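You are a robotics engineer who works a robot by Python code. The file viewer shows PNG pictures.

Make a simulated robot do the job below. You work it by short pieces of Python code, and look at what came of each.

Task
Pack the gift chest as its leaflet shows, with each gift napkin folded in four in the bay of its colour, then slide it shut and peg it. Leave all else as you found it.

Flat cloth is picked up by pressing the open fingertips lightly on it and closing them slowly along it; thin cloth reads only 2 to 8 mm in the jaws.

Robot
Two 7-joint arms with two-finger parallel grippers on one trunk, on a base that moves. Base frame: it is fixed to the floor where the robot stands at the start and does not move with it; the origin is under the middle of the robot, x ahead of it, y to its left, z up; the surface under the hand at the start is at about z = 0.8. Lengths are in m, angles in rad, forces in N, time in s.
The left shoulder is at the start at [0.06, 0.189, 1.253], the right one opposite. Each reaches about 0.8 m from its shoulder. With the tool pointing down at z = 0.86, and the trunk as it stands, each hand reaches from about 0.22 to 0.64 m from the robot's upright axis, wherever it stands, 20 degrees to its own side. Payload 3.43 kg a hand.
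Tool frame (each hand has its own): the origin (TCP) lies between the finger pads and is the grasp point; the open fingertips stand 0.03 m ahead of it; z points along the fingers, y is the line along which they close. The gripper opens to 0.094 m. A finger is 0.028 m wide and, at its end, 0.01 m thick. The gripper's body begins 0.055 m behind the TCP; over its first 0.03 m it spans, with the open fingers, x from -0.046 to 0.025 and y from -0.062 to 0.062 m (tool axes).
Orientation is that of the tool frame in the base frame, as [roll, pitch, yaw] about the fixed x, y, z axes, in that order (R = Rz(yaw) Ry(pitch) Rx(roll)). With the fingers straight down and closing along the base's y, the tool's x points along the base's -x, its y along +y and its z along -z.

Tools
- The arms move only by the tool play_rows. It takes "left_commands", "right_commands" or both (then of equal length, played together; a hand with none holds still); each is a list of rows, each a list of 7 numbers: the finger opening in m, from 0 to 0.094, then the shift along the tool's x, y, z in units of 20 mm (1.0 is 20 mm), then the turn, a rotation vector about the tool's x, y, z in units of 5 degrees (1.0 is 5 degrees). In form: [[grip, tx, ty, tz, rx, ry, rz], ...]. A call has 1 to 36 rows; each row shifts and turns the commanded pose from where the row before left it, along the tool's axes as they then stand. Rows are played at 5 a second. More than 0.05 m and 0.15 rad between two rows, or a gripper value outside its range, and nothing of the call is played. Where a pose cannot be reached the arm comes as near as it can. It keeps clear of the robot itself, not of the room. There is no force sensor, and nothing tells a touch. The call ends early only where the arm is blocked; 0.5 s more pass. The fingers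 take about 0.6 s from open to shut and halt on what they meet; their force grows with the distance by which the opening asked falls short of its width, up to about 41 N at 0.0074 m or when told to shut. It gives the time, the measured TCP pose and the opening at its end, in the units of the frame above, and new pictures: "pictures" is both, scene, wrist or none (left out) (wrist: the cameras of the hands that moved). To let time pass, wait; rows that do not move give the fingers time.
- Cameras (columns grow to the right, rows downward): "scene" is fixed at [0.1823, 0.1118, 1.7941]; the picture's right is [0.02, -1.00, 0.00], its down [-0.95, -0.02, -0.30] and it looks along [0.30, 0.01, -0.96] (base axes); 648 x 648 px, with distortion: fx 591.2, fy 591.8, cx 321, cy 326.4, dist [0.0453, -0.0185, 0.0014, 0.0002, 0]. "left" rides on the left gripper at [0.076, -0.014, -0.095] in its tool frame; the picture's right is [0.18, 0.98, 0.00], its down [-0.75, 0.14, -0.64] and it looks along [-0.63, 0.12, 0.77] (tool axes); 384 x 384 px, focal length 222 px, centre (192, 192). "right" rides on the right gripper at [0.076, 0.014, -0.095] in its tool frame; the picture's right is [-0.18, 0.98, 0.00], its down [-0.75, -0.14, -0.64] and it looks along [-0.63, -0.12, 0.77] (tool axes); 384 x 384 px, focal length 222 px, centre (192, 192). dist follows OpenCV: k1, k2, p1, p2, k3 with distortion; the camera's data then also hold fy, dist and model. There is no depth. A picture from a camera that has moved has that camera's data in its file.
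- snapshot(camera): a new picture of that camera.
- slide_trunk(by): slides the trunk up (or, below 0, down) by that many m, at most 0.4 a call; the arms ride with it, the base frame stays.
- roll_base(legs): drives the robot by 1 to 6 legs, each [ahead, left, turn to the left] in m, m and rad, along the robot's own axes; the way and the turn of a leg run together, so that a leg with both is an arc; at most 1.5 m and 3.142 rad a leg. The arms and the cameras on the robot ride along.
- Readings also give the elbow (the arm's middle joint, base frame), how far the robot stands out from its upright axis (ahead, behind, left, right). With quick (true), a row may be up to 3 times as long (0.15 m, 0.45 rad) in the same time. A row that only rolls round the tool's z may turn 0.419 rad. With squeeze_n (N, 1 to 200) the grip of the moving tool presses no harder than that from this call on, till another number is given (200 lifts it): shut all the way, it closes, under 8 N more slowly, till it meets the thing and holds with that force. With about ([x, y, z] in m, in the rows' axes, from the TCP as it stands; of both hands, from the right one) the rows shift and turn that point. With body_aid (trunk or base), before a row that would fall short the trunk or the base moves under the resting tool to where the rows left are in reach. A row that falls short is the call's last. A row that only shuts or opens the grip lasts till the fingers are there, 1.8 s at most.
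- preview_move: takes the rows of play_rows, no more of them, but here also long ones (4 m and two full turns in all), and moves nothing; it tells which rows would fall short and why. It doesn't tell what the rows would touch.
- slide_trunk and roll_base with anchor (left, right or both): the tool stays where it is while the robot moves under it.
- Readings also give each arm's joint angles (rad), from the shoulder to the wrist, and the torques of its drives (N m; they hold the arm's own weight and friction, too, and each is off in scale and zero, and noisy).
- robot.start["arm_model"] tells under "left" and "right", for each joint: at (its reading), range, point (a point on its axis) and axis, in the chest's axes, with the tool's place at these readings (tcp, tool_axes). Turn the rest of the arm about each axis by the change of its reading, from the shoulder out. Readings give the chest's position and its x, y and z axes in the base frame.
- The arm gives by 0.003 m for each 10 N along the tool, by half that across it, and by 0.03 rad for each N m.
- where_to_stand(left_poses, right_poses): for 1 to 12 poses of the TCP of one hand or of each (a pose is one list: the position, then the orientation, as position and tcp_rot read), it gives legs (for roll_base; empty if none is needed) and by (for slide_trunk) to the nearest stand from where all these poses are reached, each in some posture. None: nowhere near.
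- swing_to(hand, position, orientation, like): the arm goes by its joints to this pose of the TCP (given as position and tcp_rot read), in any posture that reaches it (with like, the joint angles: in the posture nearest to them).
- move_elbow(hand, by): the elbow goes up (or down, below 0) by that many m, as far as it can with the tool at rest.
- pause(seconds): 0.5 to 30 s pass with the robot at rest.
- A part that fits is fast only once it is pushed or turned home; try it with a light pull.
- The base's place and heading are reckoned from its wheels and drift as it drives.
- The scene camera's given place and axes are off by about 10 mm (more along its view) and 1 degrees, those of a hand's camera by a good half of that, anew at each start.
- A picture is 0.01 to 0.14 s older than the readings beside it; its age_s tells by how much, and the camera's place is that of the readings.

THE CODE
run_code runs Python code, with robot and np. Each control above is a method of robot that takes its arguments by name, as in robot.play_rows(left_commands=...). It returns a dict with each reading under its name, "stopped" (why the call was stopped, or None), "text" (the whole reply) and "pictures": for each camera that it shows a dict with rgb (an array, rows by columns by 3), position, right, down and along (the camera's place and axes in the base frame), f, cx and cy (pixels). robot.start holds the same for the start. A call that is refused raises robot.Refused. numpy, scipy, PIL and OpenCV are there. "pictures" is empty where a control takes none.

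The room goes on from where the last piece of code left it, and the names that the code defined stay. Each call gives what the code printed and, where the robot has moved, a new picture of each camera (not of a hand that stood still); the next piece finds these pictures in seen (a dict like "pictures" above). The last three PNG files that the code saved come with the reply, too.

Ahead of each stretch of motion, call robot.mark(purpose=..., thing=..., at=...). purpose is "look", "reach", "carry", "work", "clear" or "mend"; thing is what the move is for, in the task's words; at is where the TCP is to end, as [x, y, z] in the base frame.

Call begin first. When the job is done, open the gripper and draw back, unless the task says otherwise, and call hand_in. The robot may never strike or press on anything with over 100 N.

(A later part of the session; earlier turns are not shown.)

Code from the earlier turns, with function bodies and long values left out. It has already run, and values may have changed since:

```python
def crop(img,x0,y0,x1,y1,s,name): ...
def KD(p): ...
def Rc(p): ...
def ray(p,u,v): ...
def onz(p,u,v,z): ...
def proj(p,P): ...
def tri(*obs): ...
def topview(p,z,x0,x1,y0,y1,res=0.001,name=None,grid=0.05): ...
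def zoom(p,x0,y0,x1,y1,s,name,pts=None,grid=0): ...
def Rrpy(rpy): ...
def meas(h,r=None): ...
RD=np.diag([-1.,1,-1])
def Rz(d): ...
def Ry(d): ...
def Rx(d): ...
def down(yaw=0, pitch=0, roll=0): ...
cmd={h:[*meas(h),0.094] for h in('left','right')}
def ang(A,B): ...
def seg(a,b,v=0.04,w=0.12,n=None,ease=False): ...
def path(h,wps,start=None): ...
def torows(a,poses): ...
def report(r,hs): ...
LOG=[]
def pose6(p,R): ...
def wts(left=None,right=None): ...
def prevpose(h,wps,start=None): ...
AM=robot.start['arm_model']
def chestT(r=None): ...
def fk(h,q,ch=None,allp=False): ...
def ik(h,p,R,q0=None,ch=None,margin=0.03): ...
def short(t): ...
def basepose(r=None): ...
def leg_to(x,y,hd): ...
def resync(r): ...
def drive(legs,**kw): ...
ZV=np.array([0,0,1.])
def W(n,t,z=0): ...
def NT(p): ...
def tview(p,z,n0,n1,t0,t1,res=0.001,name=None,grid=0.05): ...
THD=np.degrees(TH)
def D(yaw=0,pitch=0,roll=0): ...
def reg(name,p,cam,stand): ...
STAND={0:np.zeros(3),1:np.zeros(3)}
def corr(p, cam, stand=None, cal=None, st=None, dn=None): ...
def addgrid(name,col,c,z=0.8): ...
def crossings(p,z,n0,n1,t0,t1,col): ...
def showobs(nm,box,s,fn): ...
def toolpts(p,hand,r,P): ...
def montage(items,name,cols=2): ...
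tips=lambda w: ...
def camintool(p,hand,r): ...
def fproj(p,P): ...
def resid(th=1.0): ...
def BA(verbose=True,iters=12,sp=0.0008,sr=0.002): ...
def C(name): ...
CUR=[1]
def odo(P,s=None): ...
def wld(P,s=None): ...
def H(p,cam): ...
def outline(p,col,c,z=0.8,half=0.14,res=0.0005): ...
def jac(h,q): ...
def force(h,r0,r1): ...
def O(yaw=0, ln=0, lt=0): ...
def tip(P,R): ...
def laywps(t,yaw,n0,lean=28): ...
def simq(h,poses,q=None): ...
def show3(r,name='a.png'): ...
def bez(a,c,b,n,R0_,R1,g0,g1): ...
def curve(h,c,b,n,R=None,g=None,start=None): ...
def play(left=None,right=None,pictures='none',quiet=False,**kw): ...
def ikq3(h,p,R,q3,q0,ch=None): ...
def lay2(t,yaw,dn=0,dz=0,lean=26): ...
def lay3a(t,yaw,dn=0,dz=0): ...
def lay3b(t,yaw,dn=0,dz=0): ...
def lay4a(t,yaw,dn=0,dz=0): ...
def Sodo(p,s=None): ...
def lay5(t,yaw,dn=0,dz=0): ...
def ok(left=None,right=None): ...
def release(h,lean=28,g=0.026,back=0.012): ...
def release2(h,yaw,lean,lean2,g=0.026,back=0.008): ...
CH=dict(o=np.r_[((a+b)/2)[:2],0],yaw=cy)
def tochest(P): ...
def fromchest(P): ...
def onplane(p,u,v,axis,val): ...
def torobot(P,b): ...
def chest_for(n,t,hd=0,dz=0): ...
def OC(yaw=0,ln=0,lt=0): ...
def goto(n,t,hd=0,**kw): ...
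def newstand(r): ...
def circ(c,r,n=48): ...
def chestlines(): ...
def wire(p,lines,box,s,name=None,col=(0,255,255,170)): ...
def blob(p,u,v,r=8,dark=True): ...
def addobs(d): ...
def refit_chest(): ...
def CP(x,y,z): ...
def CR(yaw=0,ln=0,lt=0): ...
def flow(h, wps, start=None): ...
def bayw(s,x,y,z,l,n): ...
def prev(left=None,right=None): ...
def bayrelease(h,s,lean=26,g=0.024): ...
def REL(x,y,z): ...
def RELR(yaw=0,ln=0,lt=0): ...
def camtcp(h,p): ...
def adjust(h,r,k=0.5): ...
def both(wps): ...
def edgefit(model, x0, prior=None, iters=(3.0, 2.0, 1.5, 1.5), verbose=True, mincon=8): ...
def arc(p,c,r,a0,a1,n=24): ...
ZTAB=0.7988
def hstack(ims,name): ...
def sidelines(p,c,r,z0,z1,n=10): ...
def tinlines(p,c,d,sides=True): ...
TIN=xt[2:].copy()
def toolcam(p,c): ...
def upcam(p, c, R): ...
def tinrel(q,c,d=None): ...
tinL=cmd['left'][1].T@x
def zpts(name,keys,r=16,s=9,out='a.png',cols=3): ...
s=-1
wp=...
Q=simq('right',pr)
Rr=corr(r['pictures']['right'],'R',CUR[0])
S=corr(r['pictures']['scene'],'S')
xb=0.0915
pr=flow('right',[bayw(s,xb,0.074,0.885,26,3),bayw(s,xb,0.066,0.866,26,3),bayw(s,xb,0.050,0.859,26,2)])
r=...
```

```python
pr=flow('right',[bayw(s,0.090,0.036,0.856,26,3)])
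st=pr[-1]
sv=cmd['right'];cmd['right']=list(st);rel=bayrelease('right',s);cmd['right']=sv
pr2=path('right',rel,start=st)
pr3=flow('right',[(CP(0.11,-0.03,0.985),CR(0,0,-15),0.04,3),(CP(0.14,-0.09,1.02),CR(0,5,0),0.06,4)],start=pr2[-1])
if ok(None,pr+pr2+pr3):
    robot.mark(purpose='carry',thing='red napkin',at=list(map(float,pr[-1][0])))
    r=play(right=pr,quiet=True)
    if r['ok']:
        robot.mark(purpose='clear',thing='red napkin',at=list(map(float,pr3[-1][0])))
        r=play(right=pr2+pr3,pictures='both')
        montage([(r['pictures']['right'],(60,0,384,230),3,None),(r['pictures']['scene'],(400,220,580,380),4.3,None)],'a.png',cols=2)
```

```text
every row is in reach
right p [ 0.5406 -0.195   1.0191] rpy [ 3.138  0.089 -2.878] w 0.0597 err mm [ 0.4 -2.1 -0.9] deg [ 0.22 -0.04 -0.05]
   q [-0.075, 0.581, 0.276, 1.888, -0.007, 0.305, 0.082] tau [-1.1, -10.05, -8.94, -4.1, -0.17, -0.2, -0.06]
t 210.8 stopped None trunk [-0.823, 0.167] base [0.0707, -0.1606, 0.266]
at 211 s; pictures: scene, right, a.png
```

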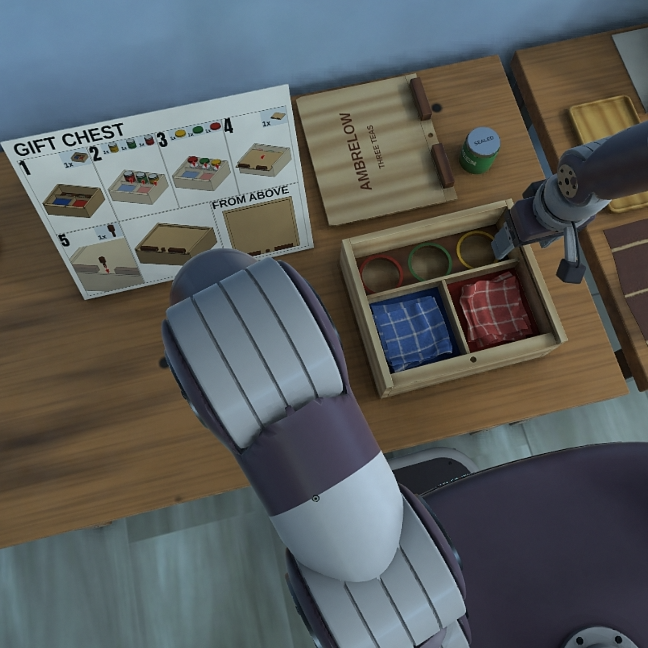

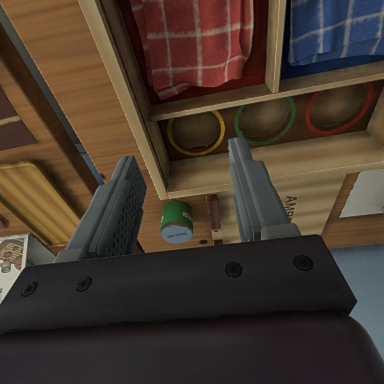

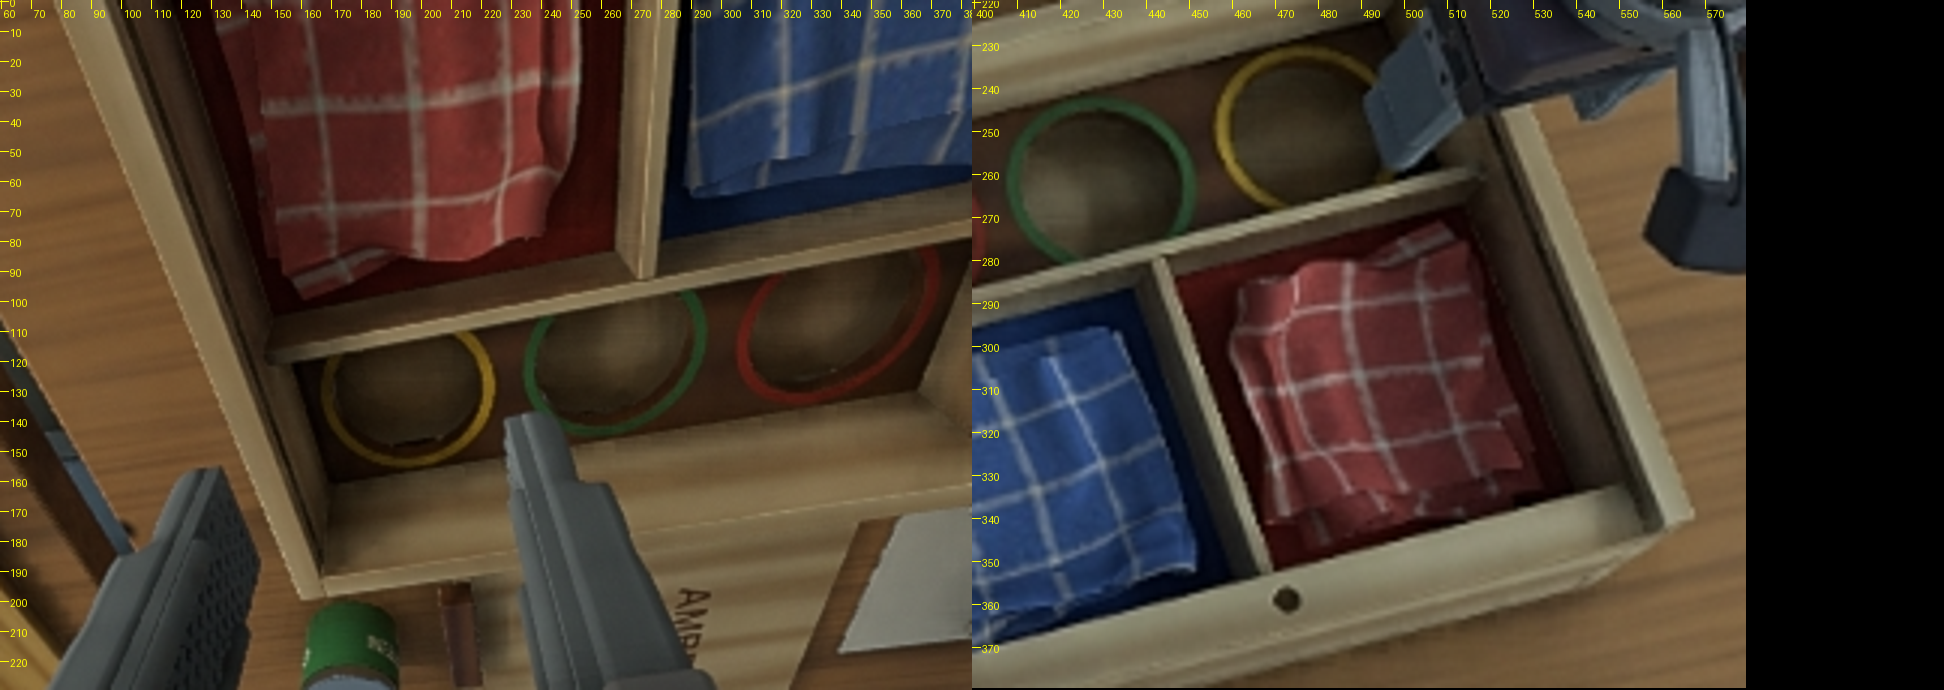

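```python
reg('R11',r['pictures']['right'],'R',CUR[0]);Rr=C('R11');S11=corr(r['pictures']['scene'],'S')
zoom(S11,445,262,545,360,10,'a.png',grid=10);zoom(Rr,125,0,275,110,7,'b.png',grid=10)
def cview(p,z,x0,x1,y0,y1,res,name,grid=0.02):
    A=Rz(np.degrees(CH['yaw'])).T;q=dict(p);q['position']=A@(np.array(p['position'])-CH['o'])
    for k in('right','down','along'): q[k]=A@np.array(p[k])
    return topview(q,z,x0,x1,y0,y1,res,name,grid)
cview(S11,0.852,0,0.17,-0.15,0.15,0.00025,'c.png')
```

```text
at 211 s; pictures: a.png, b.png, c.png
```

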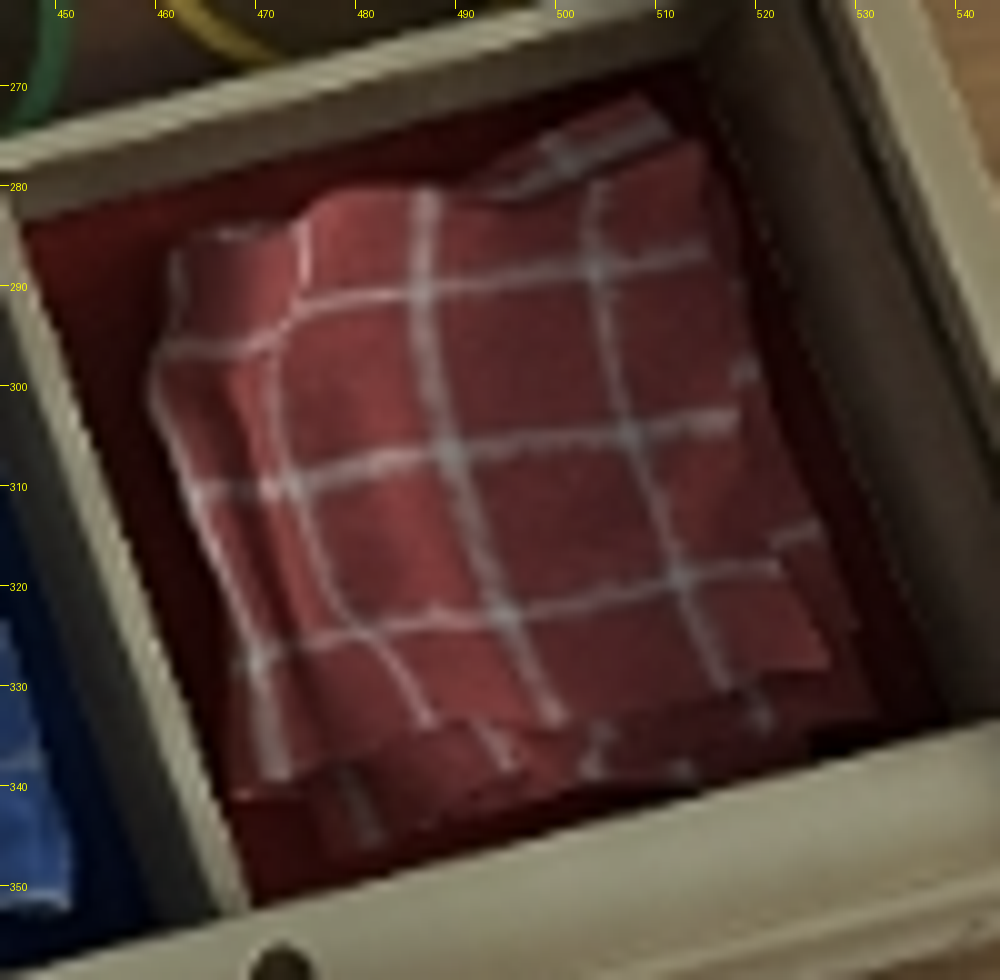

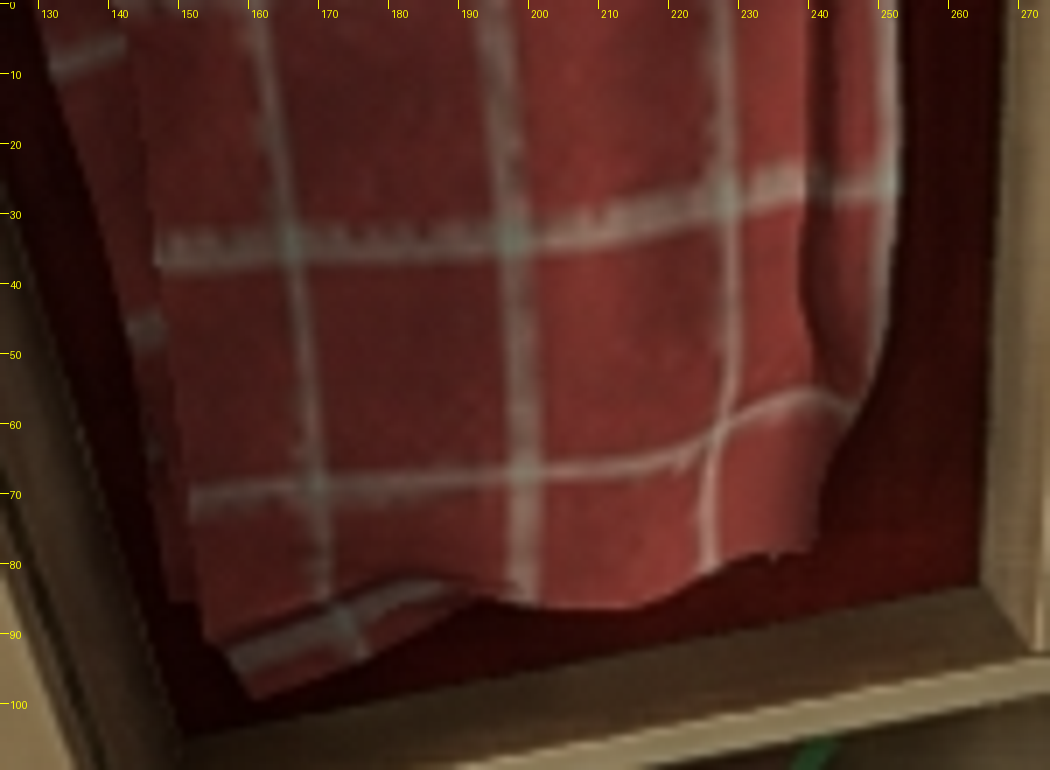

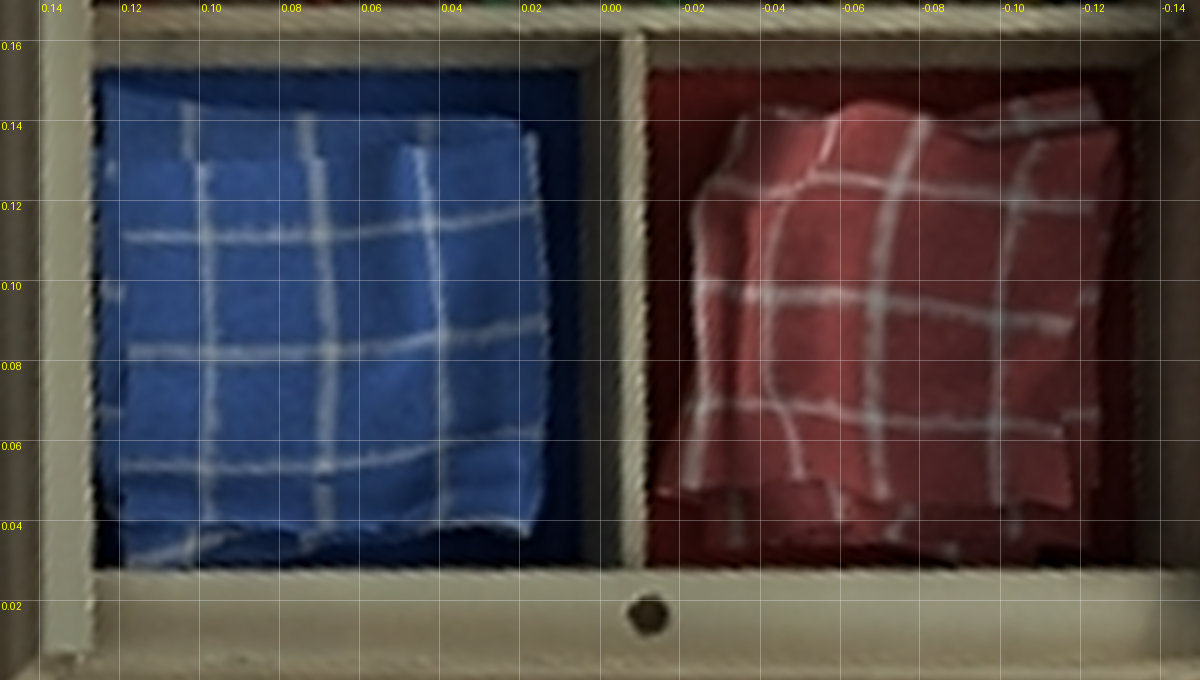

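```python
for a,b in [((504,288.3),(169.5,69.2)),((487,291),(199.5,67)),((474.5,292.5),(227,61.5)),((507.5,305),(166,34.5)),((489.5,307),(197.7,34)),((473.8,310),(228.3,28.5)),((464,310.5),(251,26)),((461,296.5),(246,58)),((474.5,284),(225.5,81))]:
    P,e=tri((S11,*a),(Rr,*b));print(np.round(tochest(P),4),e)
# rings: outer and inner edges of the coloured band
def ringmodel(x,views):
    xr,yr,y0,zp,ri,ro=x;L=[]
    for p,spec in views:
        for k,(a0,a1),rads in spec:
            for rad in rads:
                a=np.radians(np.linspace(a0,a1,25));rr=ri if rad=='i' else ro
                L.append((p,fromchest(np.c_[xr+rr*np.cos(a),y0+k*yr+rr*np.sin(a),np.full(25,zp)])))
    return L
views=[(Rr,[(-1,(-110,110),'o'),(0,(0,115),'o'),(0,(-115,-60),'o'),(1,(-115,90),'o'),(-1,(-110,110),'i'),(0,(-115,-60),'i'),(0,(20,115),'i'),(1,(-115,90),'i')]),
       (C('R10'),[(0,(-30,120),'oi'),(1,(-120,120),'oi')]),
       (S11,[(0,(-130,130),'oi'),(1,(-130,130),'oi'),(-1,(-40,130),'oi')])]
x=edgefit(lambda x:ringmodel(x,views),[0.2035,0.0875,0,0.84,0.0325,0.037],iters=(2,1.5,1.2,1.2),mincon=5)
RING=x
hstack([wire(Rr,[l for p,l in ringmodel(x,views) if p is Rr],(155,70,384,170),5)],'a.png')
wire(S11,[l for p,l in ringmodel(x,views) if p is S11],(350,220,510,300),7,'b.png')
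```

```text
[ 0.1188 -0.1014  0.8581] [0.0003, 0.0003]
[ 0.1211 -0.071   0.8613] [0.0008, 0.0008]
[ 0.119  -0.0448  0.8746] [0.0005, 0.0005]
[ 0.09   -0.0977  0.8556] [0.0006, 0.0006]
[ 0.0952 -0.0684  0.8531] [0.0008, 0.0008]
[ 0.0958 -0.0399  0.8567] [0.0006, 0.0006]
[ 0.0966 -0.021   0.8654] [0.0002, 0.0002]
[ 0.122  -0.0251  0.8625] [0.0001, 0.0001]
[ 0.1328 -0.048   0.88  ] [0.0006, 0.0006]
x [0.2021 0.0889 0.0004 0.8414 0.0331 0.0381] rms px 0.3 n 416 sd mm [0.12 0.08 0.05 0.17 0.06 0.06]
at 211 s; pictures: a.png, b.png
```

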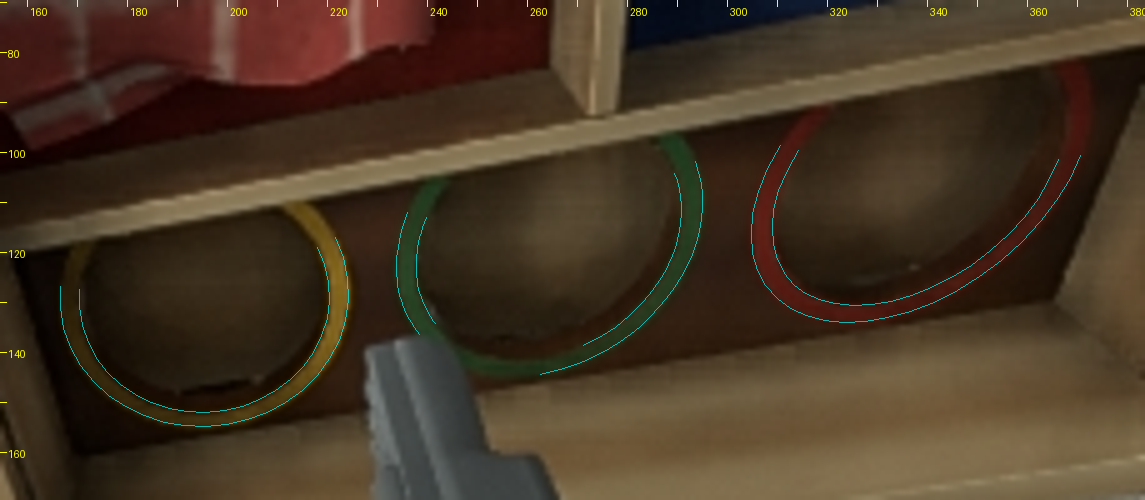

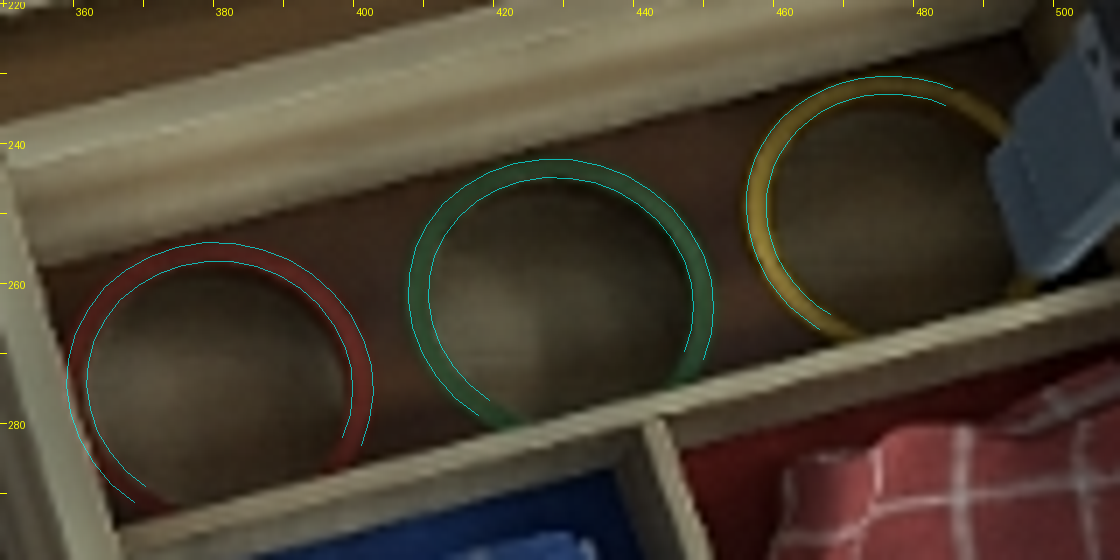

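```python
ps=robot.snapshot(camera='scene')['pictures']['scene'];pr_=robot.snapshot(camera='right')['pictures']['right']
montage([(ps,(365,262,545,380),5,None),(pr_,(125,0,384,110),3.5,None)],'a.png',cols=1)
print(np.abs(ps['rgb'][262:360,445:545].astype(int)-S11['rgb'][262:360,445:545]).mean())
```

```text
0.7995918367346939
at 211 s; pictures: a.png
```

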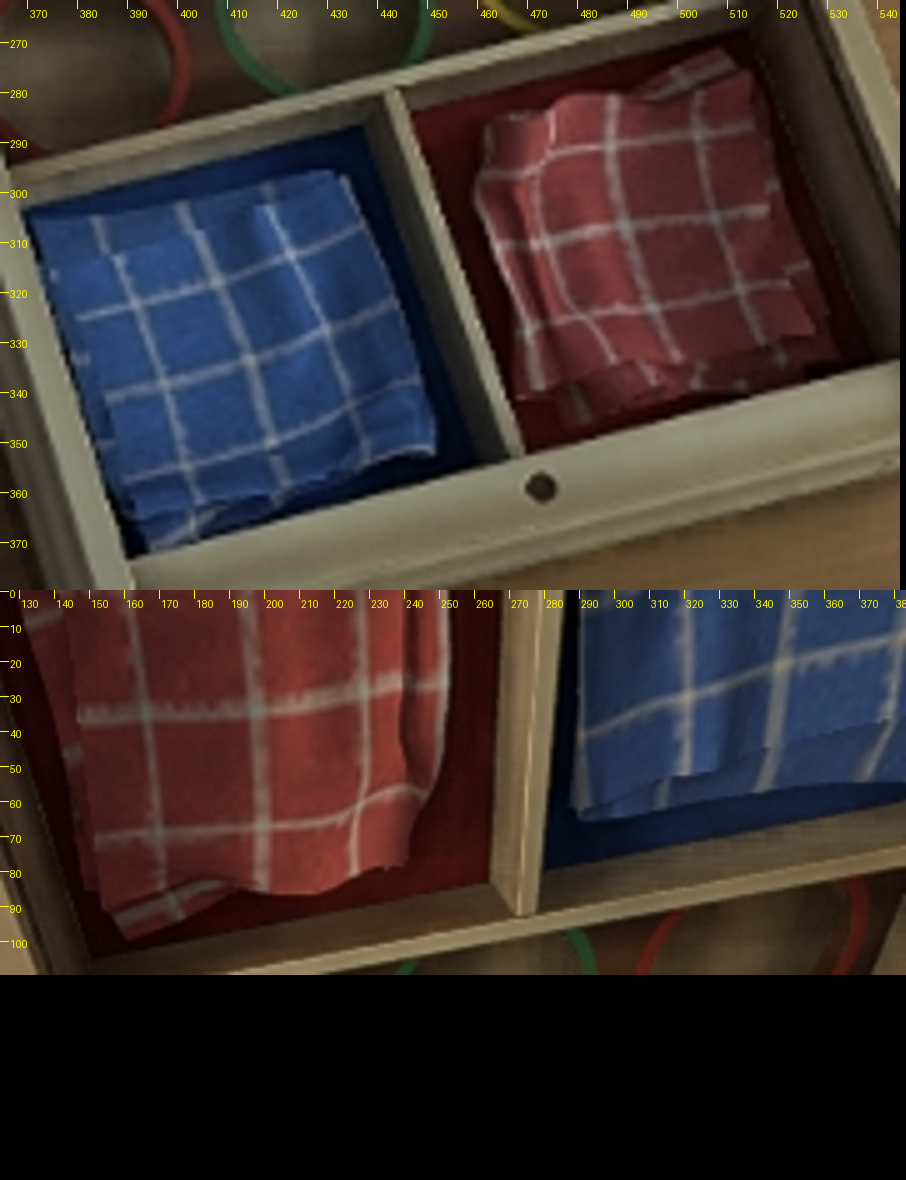

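```python
Rs=CR(0,0,8)
def tp(x,y,z,R=Rs): return tip(CP(x,y,z),R)
pr=flow('right',[(tp(0.121,-0.048,0.905),Rs,0.001,5),(tp(0.121,-0.038,0.868),Rs,0.001,3),(tp(0.121,-0.033,0.8505),Rs,0.001,3)])
pr+=path('right',[dict(p=tp(0.121,-0.019,0.8505),n=4),dict(n=1)],start=pr[-1])
pr3=flow('right',[(tp(0.121,-0.022,0.89),Rs,None,3),(CP(0.135,-0.085,1.01),CR(0,5,0),0.03,5)],start=pr[-1])
if ok(None,pr+pr3):
    robot.mark(purpose='work',thing='red napkin',at=list(map(float,pr[-1][0])))
    r=play(right=pr,pictures='wrist');r1=r
    if r['ok']:
        robot.mark(purpose='clear',thing='red napkin',at=list(map(float,pr3[-1][0])))
        r=play(right=pr3,pictures='both')
        montage([(r1['pictures']['right'],(40,20,300,230),3,None),(r['pictures']['right'],(100,0,384,150),3,None),(r['pictures']['scene'],(430,255,560,365),6,None)],'a.png',cols=2)
```

```text
every row is in reach
right p [ 0.5037 -0.1348  0.8811] rpy [ 3.005 -0.002 -2.876] w 0.0002 err mm [-0.6 -1.4  0.9] deg [-0.2   0.07  0.04]
   q [-0.182, 0.92, 0.464, 1.58, 0.731, 0.201, -0.538] tau [-1.43, -9.62, -6.68, -2.74, -0.06, 0.14, -0.1]
t 214.0 stopped None trunk [-0.823, 0.167] base [0.0707, -0.1607, 0.266]
right p [ 0.5329 -0.1894  1.0065] rpy [ 3.139  0.086 -2.875] w 0.0302 err mm [-1.1  0.  -3.5] deg [0.12 0.11 0.11]
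   q [-0.094, 0.658, 0.197, 1.951, -0.019, 0.248, 0.113] tau [-1.07, -10.14, -8.9, -4.08, -0.09, -0.09, -0.11]
t 216.2 stopped None trunk [-0.823, 0.167] base [0.0707, -0.1606, 0.266]
at 216 s; pictures: scene, right, a.png
```

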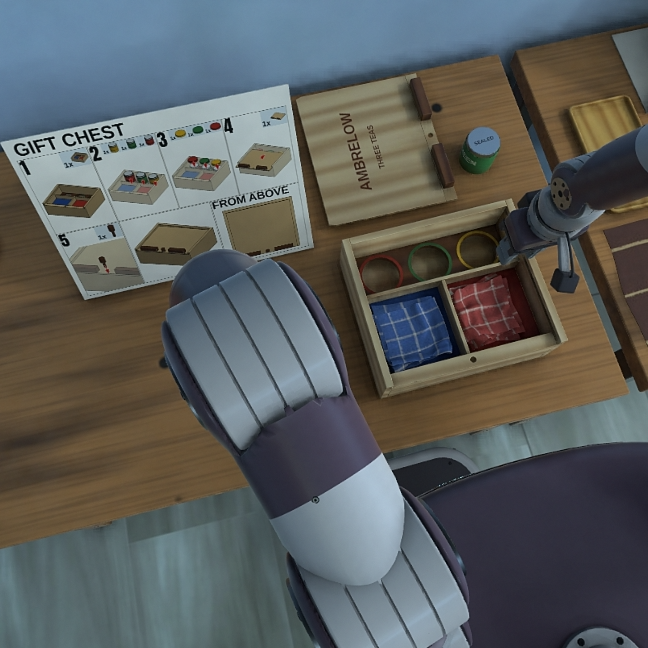

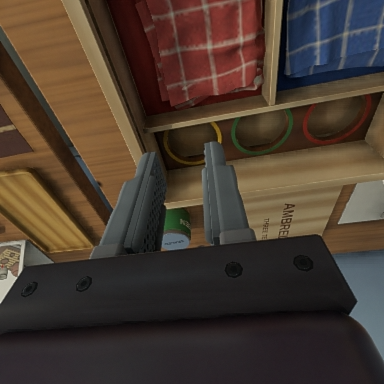

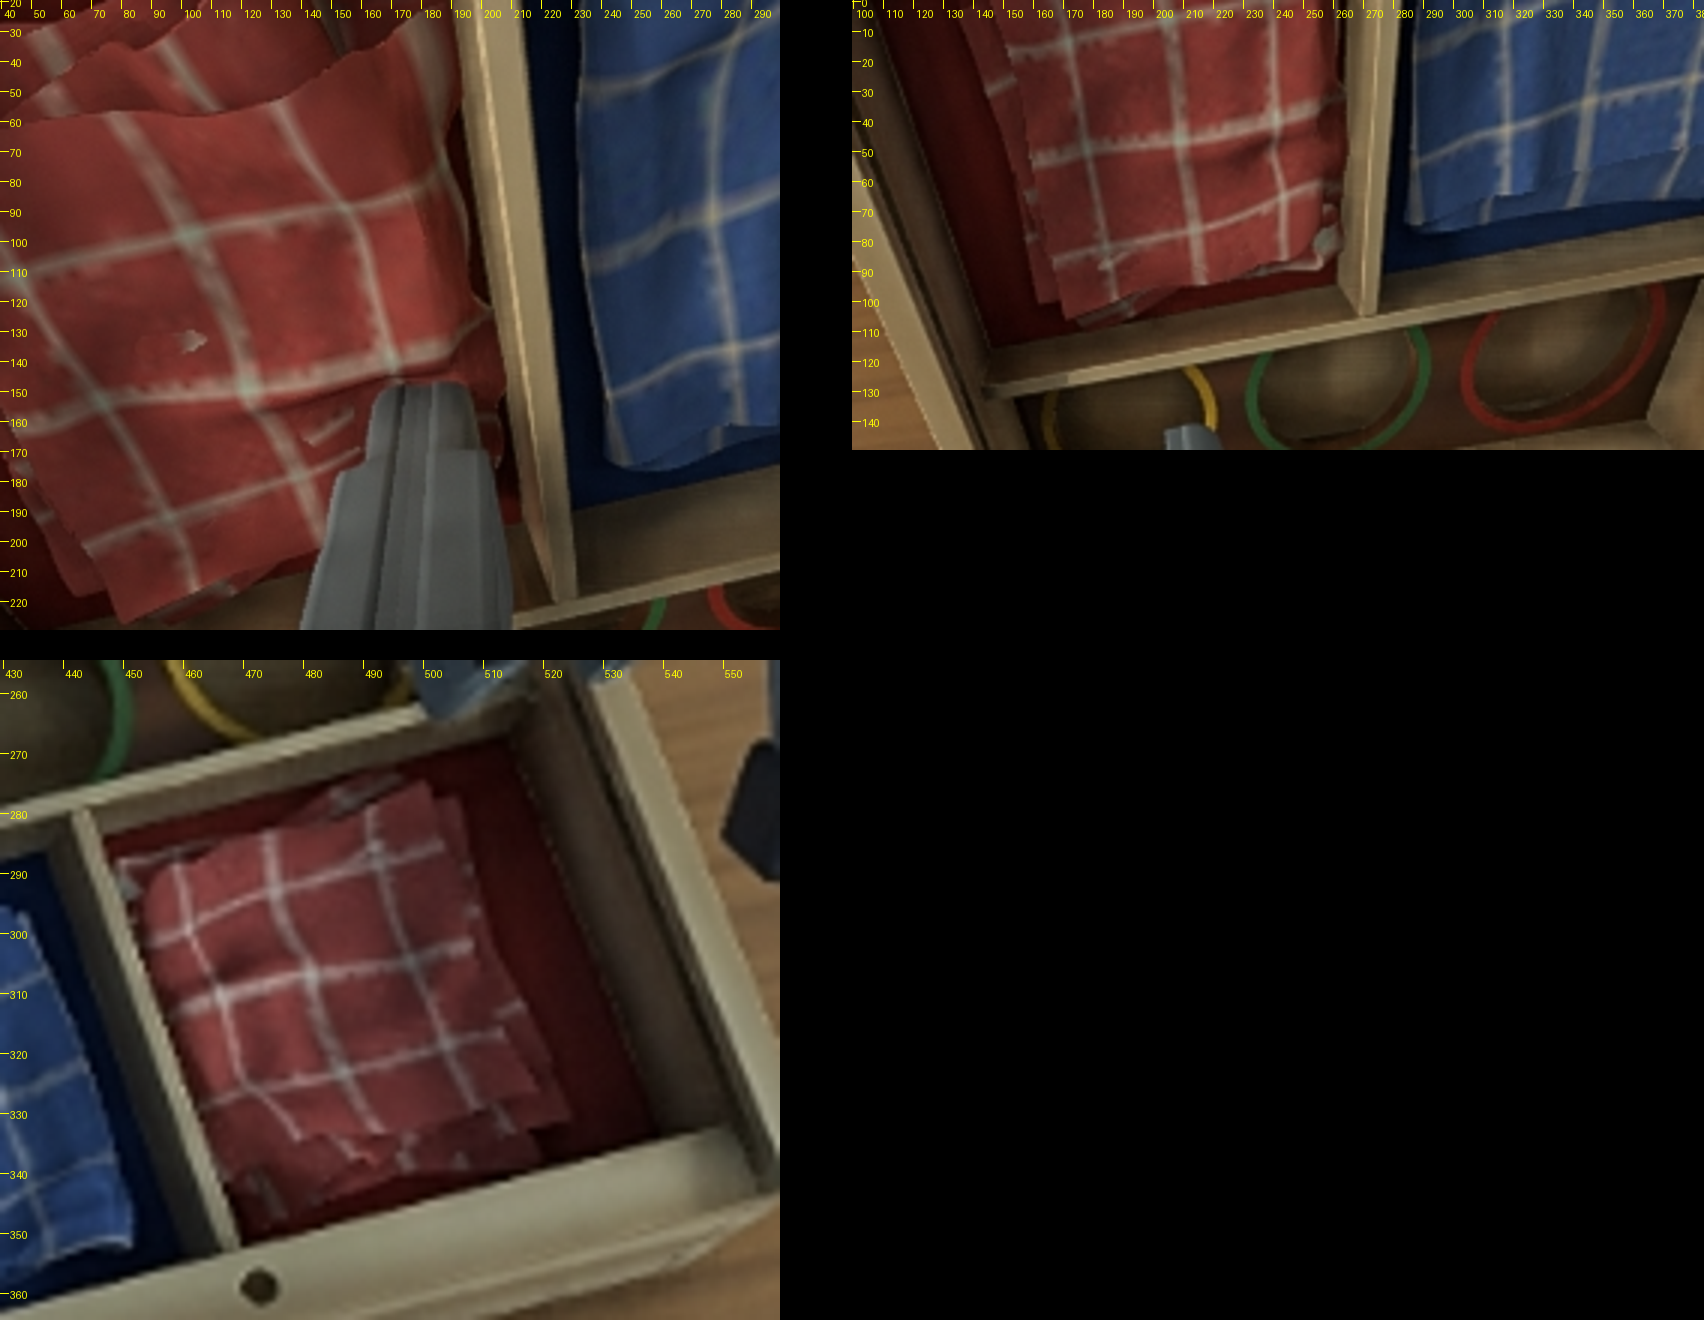

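```python
reg('R12',r['pictures']['right'],'R',CUR[0]);Rr=C('R12');S12=corr(r['pictures']['scene'],'S')
zoom(S12,440,262,540,360,10,'a.png',grid=10);zoom(Rr,130,0,280,115,7,'b.png',grid=10)
for a,b in [((492.5,287),(184,81.5)),((475.3,293),(213,76)),((461,299.5),(243.3,64.5)),((498,304.5),(178.3,49.5)),((481.3,307.2),(209,46.3)),((466.2,310.3),(240.5,40.5)),((503.7,318.3),(173,14)),((458.7,288.5),(243.5,86))]:
    P,e=tri((S12,*a),(Rr,*b));print(np.round(tochest(P),4),e)
cview(S12,0.852,0,0.17,-0.15,0.15,0.00025,'c.png')
```

```text
[ 0.1231 -0.0818  0.8613] [0.0016, 0.0016]
[ 0.1233 -0.0524  0.8567] [0.0, 0.0]
[ 0.1167 -0.0232  0.8629] [0.0, 0.0]
[ 0.0937 -0.0812  0.8596] [0.0003, 0.0003]
[ 0.0966 -0.0531  0.8585] [0.0004, 0.0004]
[ 0.0966 -0.0253  0.8633] [0.0003, 0.0003]
[ 0.0672 -0.0795  0.8657] [0.0006, 0.0006]
[ 0.1349 -0.0243  0.8673] [0.0002, 0.0002]
at 216 s; pictures: a.png, b.png, c.png
```

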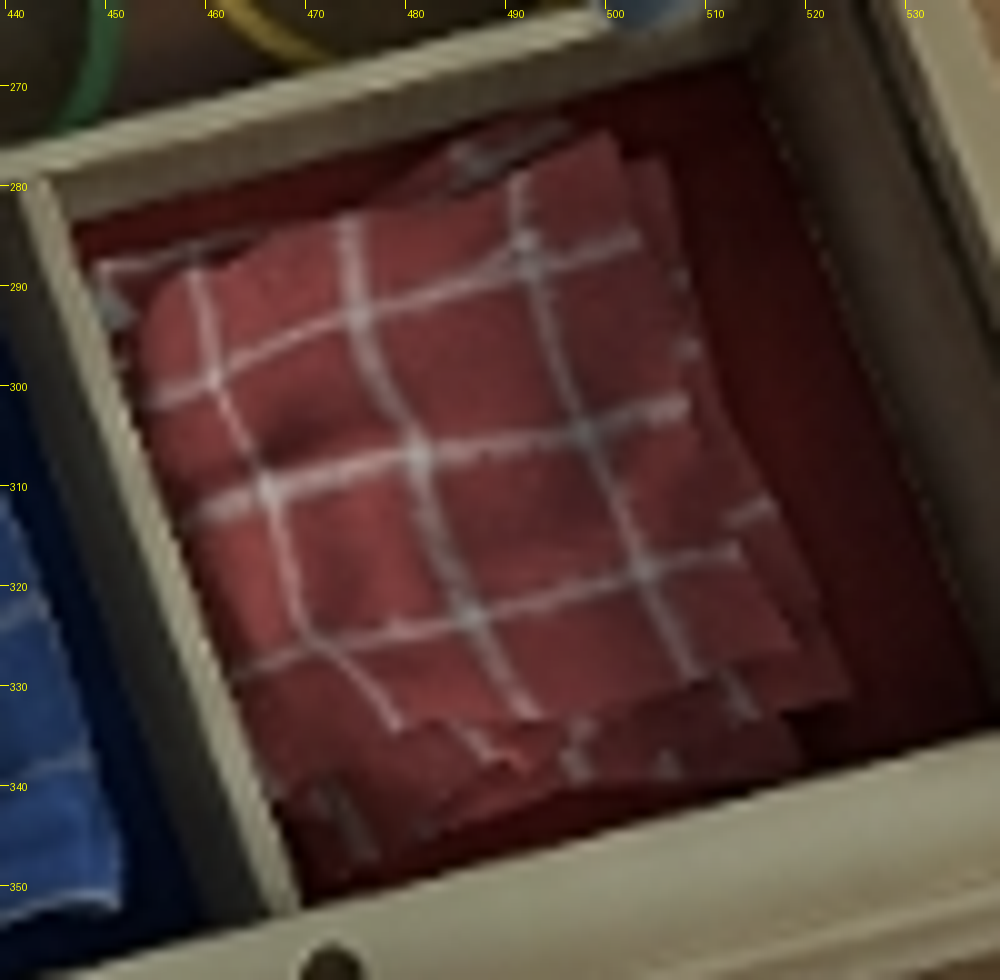

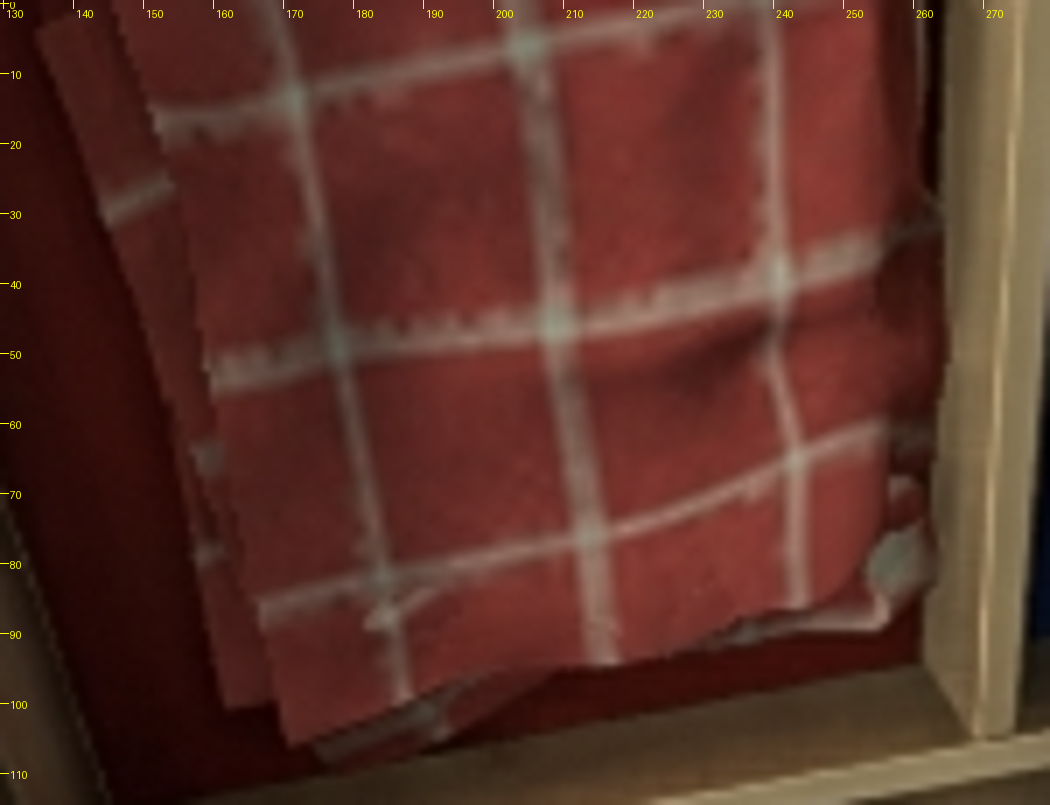

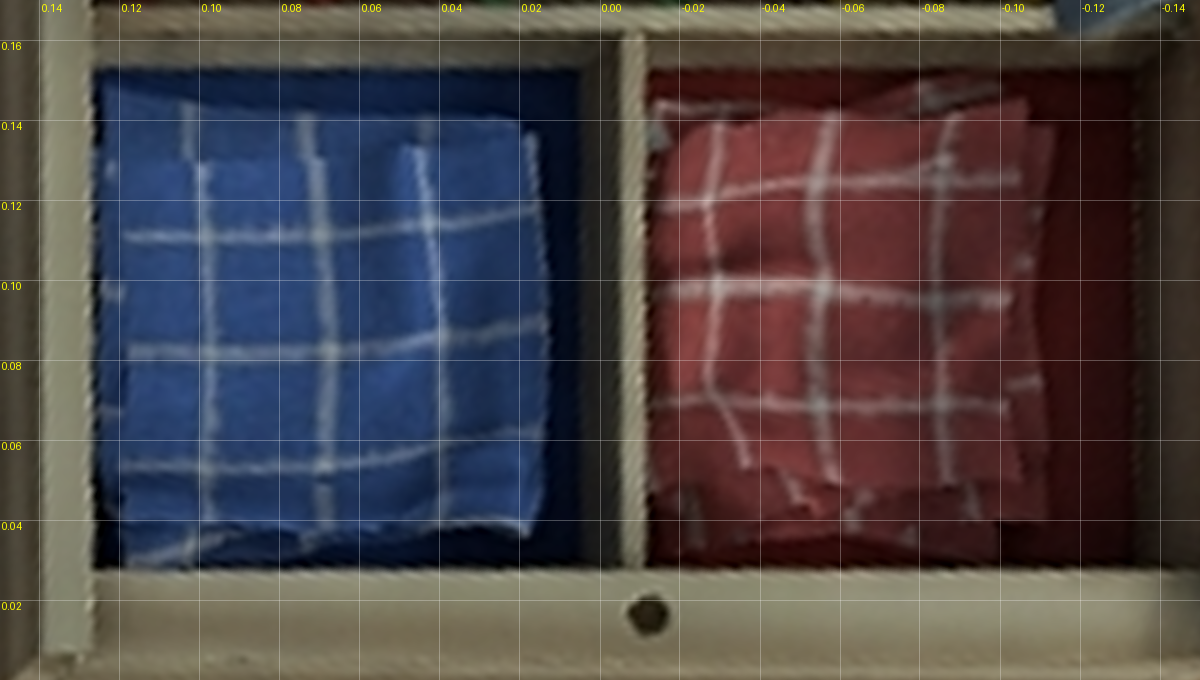

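```python
def fingerpts(g):
    P=[]
    for sg in(1,-1):
        for z0,z1,th in((0.002,0.03,0.010),(-0.04,0.002,0.0147)):
            for z in np.linspace(z0,z1,22):
                for x in(-0.014,0.014):
                    for y in(g/2,g/2+th): P.append((x,sg*y,z))
    return np.array(P)
def clear(pc,Rc_,g):
    P=fingerpts(g)@Rc_.T+pc
    def dbox(lo,hi):
        d=np.maximum(np.array(lo)-P,P-np.array(hi));return np.where((d>0).any(1),np.linalg.norm(np.maximum(d,0),axis=1),d.max(1)).min()
    return np.round(1000*np.array([min(dbox((0,0.1362,0),(0.26,0.16,0.9053)),dbox((0,-0.16,0),(0.26,-0.1362,0.9053))),dbox((0.245,-0.2,0),(0.27,0.2,0.9053)),dbox((0.14,-0.2,0),(0.162,0.2,0.877))]),1)
def RCH(yaw,ln): return Rz(yaw)@Ry(-ln)@RD      # chest axes
def RO(Rc_): return Rz(np.degrees(CH['yaw']-STAND[CUR[0]][2]))@Rc_
for psi in(0,10,15,20,25,30,35):
    Rc_=RCH(psi,12);pc=np.array([0.2021,0.0893,0.874])-Rc_@tinL
    print(psi,[ (g,clear(pc,Rc_,g).tolist()) for g in(0.0626,0.067)])
o,d=ray(C('R11'),195,147.5);o=tochest(o);d=Rz(np.degrees(CH['yaw'])).T@d;print('floor?',o+d*(0.245-o[0])/d[0])
# tins
S=corr(ps,'S')
cG=onz(S,483,141,TIN[3]);vG=[S,C('R11'),C('R12')]
def tintop(p,c,z): return [(p,arc(p,(c[0],c[1],z),TIN[1],-170,170,40))]
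xG=edgefit(lambda x:tintop(S,x,x[2])+tintop(C('R11'),x,x[2]),cG);print(NT(xG),tochest(xG))
S0=corr(LOG[-5]['pictures']['scene'],'S') if False else None
```

```text
0 [(0.0626, [1.0, 31.4, 18.0]), (0.067, [-1.2, 31.4, 18.0])]
10 [(0.0626, [0.7, 24.4, 10.5]), (0.067, [-1.4, 24.0, 10.2])]
15 [(0.0626, [1.1, 21.1, 7.1]), (0.067, [-1.0, 20.5, 6.6])]
20 [(0.0626, [1.8, 18.0, 4.0]), (0.067, [-0.2, 17.2, 3.2])]
25 [(0.0626, [2.9, 15.0, 1.0]), (0.067, [0.9, 14.1, 0.2])]
30 [(0.0626, [4.3, 12.3, 0.2]), (0.067, [2.4, 11.2, -0.2])]
35 [(0.0626, [6.1, 9.8, -1.1]), (0.067, [4.3, 8.5, -2.1])]
floor? [ 0.245  -0.0958  0.8143]
x [ 0.8124 -0.1685  0.8643] rms px 0.29 n 80 sd mm [0.41 0.17 0.43]
[ 0.7443 -0.3666  0.8643] [ 0.3958 -0.1596  0.8643]
at 216 s; pictures: none, as the robot has not moved
```

```python
cGo=odo(np.r_[xG[:2],0])
for ln in(15,20,25,30,35):
    R=RO(RCH(-3,ln));p=tip(cGo+ZV*0.8435,R)
    out=[]
    for dz in(0,-0.05,-0.1):
        ch=chest_for(0.0362,-0.1719,np.degrees(basepose()[2]+STAND[CUR[0]][2])-THD,dz)
        q,e=ik('right',wld(p),Rz(np.degrees(STAND[CUR[0]][2]))@R,ch=ch);out.append((round(e*1000,1),np.round(q[[1,3,5]],2).tolist()))
    print(ln,out)
# yellow tin, left hand
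for ln in(0,6,12):
    for yaw in(-24,0):
        R=RO(RCH(yaw,ln));q,e=ik('left',tip(odo(W(0.335,0.005,0.8435)),R),R);R2=RO(RCH(-24,ln));q2,e2=ik('left',tip(CP(0.2021,-0.0885,0.858),R2),R2);q3,e3=ik('left',tip(CP(0.2021,-0.0885,0.96),R2),R2)
        print('L',ln,yaw,round(e*1000,1),np.round(q,2),round(e2*1000,1),np.round(q2,2),round(e3*1000,1),np.round(q3[5],2))
for ln in(0,6):
    for yaw in(-24,20):
        R=RO(RCH(yaw,ln));q,e=ik('right',tip(odo(W(0.335,0.005,0.8435)),R),R);R2=RO(RCH(-35,ln));q2,e2=ik('right',tip(CP(0.2021,-0.0885,0.858),R2),R2)
        print('R',ln,yaw,round(e*1000,1),np.round(q,2),round(e2*1000,1),np.round(q2,2))
print(AM['left']['range'])
```

```text
15 [(np.float64(10.7), [1.88, 0.34, 0.83]), (np.float64(0.8), [1.78, 0.39, 0.93]), (np.float64(0.0), [1.51, 0.61, 0.86])]
20 [(np.float64(0.0), [1.78, 0.48, 0.67]), (np.float64(0.0), [1.54, 0.75, 0.6]), (np.float64(0.0), [1.37, 0.85, 0.62])]
25 [(np.float64(0.0), [1.64, 0.77, 0.39]), (np.float64(0.0), [1.43, 0.9, 0.39]), (np.float64(0.0), [1.27, 0.97, 0.42])]
30 [(np.float64(0.0), [1.58, 0.93, 0.19]), (np.float64(0.0), [1.34, 0.97, 0.21]), (np.float64(0.0), [1.18, 1.03, 0.25])]
35 [(np.float64(0.0), [1.54, 1.02, 0.01]), (np.float64(0.0), [1.31, 1.06, 0.04]), (np.float64(0.0), [1.14, 1.11, 0.08])]
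L 0 -24 0.0 [-0.12  0.68  0.84  1.79  0.01 -0.17 -0.3 ] 4.5 [-0.66  1.67 -0.22  0.74 -0.    0.93  0.24] 7.3 0.93
L 0 0 0.0 [-0.12  0.67  0.85  1.78  0.01 -0.16  0.12] 4.5 [-0.66  1.67 -0.22  0.74 -0.    0.93  0.24] 7.3 0.93
L 6 -24 0.0 [-0.09  0.57  1.02  1.74 -0.11 -0.3  -0.22] 0.0 [-0.67  1.46  0.03  0.81 -0.04  0.73  0.28] 0.0 0.81
L 6 0 0.0 [-0.14  0.57  1.02  1.75  0.05 -0.3   0.09] 0.0 [-0.67  1.46  0.03  0.81 -0.04  0.73  0.28] 0.0 0.81
L 12 -24 0.0 [-0.05  0.62  0.99  1.83 -0.15 -0.5  -0.22] 14.9 [-0.71  1.48 -0.22  1.24  2.83 -0.42 -2.58] 0.0 0.61
L 12 0 0.0 [-0.15  0.53  1.11  1.75  0.07 -0.47  0.08] 14.9 [-0.71  1.48 -0.22  1.24  2.83 -0.42 -2.58] 0.0 0.61
R 0 -24 0.0 [-0.95  1.18  0.12  1.53  0.    0.32  1.37] 0.0 [-0.07  1.13  0.2   1.39  0.    0.42  0.68]
R 0 20 0.0 [-0.95  1.19  0.09  1.55  0.    0.31  0.6 ] 0.0 [-0.07  1.13  0.2   1.39  0.    0.42  0.68]
R 6 -24 0.0 [-1.01  1.15  0.16  1.52 -0.35  0.31  1.76] 0.0 [-0.1   1.07  0.26  1.45 -0.24  0.29  0.94]
R 6 20 0.0 [-0.99  1.21  0.01  1.69  2.75 -0.16 -2.12] 0.0 [-0.1   1.07  0.26  1.45 -0.24  0.29  0.94]
[[-2.25147, 2.25147], [-0.31416, 2.70526], [-0.45379, 1.65806], [0.03491, 2.56563], [-2.86234, 2.86234], [-2.00713, 0.95993], [-3.00197, 3.00197]]
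at 216 s; pictures: none, as the robot has not moved
```

```python
XR,YR,Y0,ZR,RI,RO_=RING
def ringc(k,z): return np.array([XR,Y0+k*YR,z])
HT=TIN[3]-ZTAB
RL=RCH(24,12)
def tinpose(k,zb,Rc_,tl): return CP(*(ringc(k,zb+HT)-Rc_@tl))
Rg=RO(RCH(10,23));pgG=tip(cGo+ZV*0.844,Rg)
pl=flow('left',[(CP(0.16,0.21,1.03),RO(RCH(12,12)),None,4),(tinpose(1,0.925,RL,tinL),RO(RL),None,5),(tinpose(1,0.856,RL,tinL),RO(RL),None,5)])
pre=pgG+ZV*0.075-Rg[:,2]*0.035
pr=flow('right',[(CP(0.25,-0.16,1.02),RO(RCH(5,14)),0.07,5),(pre,Rg,0.078,6)])
print(np.round(simq('left',pl)[::3],2));print(np.round(simq('right',pr)[::3],2))
if ok(pl,pr):
    robot.mark(purpose='carry',thing='red tin',at=list(map(float,pl[-1][0])))
    r=play(left=pl,right=pr,pictures='both');rfree=r
    reg('L13',r['pictures']['left'],'L',CUR[0]);reg('R13',r['pictures']['right'],'R',CUR[0])
    rl=[fromchest(circ(ringc(k,ZR),rr)) for k in(-1,0,1) for rr in(RI,RO_)]
    wire(C('L13'),chestlines()[:-3]+rl,(0,0,384,270),3,'l.png');wire(C('R13'),[l for _,l in tinlines(C('R13'),xG,TIN)],(60,40,320,270),4,'r.png')
```

```text
[[ 0.14  0.4   0.51  1.87  0.1   0.15 -0.16  0.  ]
 [-0.16  0.45  0.52  1.73 -0.29  0.26  0.64  0.  ]
 [-0.38  0.62  0.46  1.5  -0.34  0.42  1.02  0.  ]
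 [-0.44  0.74  0.45  1.38 -0.36  0.46  1.18  0.  ]
 [-0.44  0.85  0.46  1.33 -0.42  0.4   1.24  0.  ]]
[[-0.03  0.68  0.17  1.89  0.    0.28  0.01  0.  ]
 [ 0.09  0.8   0.12  1.68  0.1   0.34 -0.25  0.  ]
 [ 0.12  0.96  0.06  1.44  0.18  0.4  -0.4   0.  ]
 [ 0.12  1.19 -0.01  1.16  0.24  0.46 -0.47  0.  ]]
every row is in reach
left p [ 0.5474 -0.0095  0.9297] rpy [ 3.134  0.211 -2.456] w 0.0626 err mm [ 0.7 -0.5 -0.9] deg [0.39 0.2  0.2 ]
   q [-0.447, 0.873, 0.485, 1.293, -0.449, 0.389, 1.276] tau [-0.76, -15.24, -9.93, -2.74, -0.12, -0.11, 0.02]
right p [ 0.7834 -0.2062  0.9763] rpy [ 3.135  0.396 -2.702] w 0.0781 err mm [ 1.1 -2.3 -2.5] deg [0.18 0.43 0.16]
   q [0.112, 1.255, -0.009, 1.047, 0.253, 0.478, -0.489] tau [-1.1, -14.33, -12.26, -6.96, -0.11, -0.37, 0.0]
t 220.3 stopped None trunk [-0.823, 0.167] base [0.0707, -0.1606, 0.266]
at 220 s; pictures: scene, right, left, l.png, r.png
```

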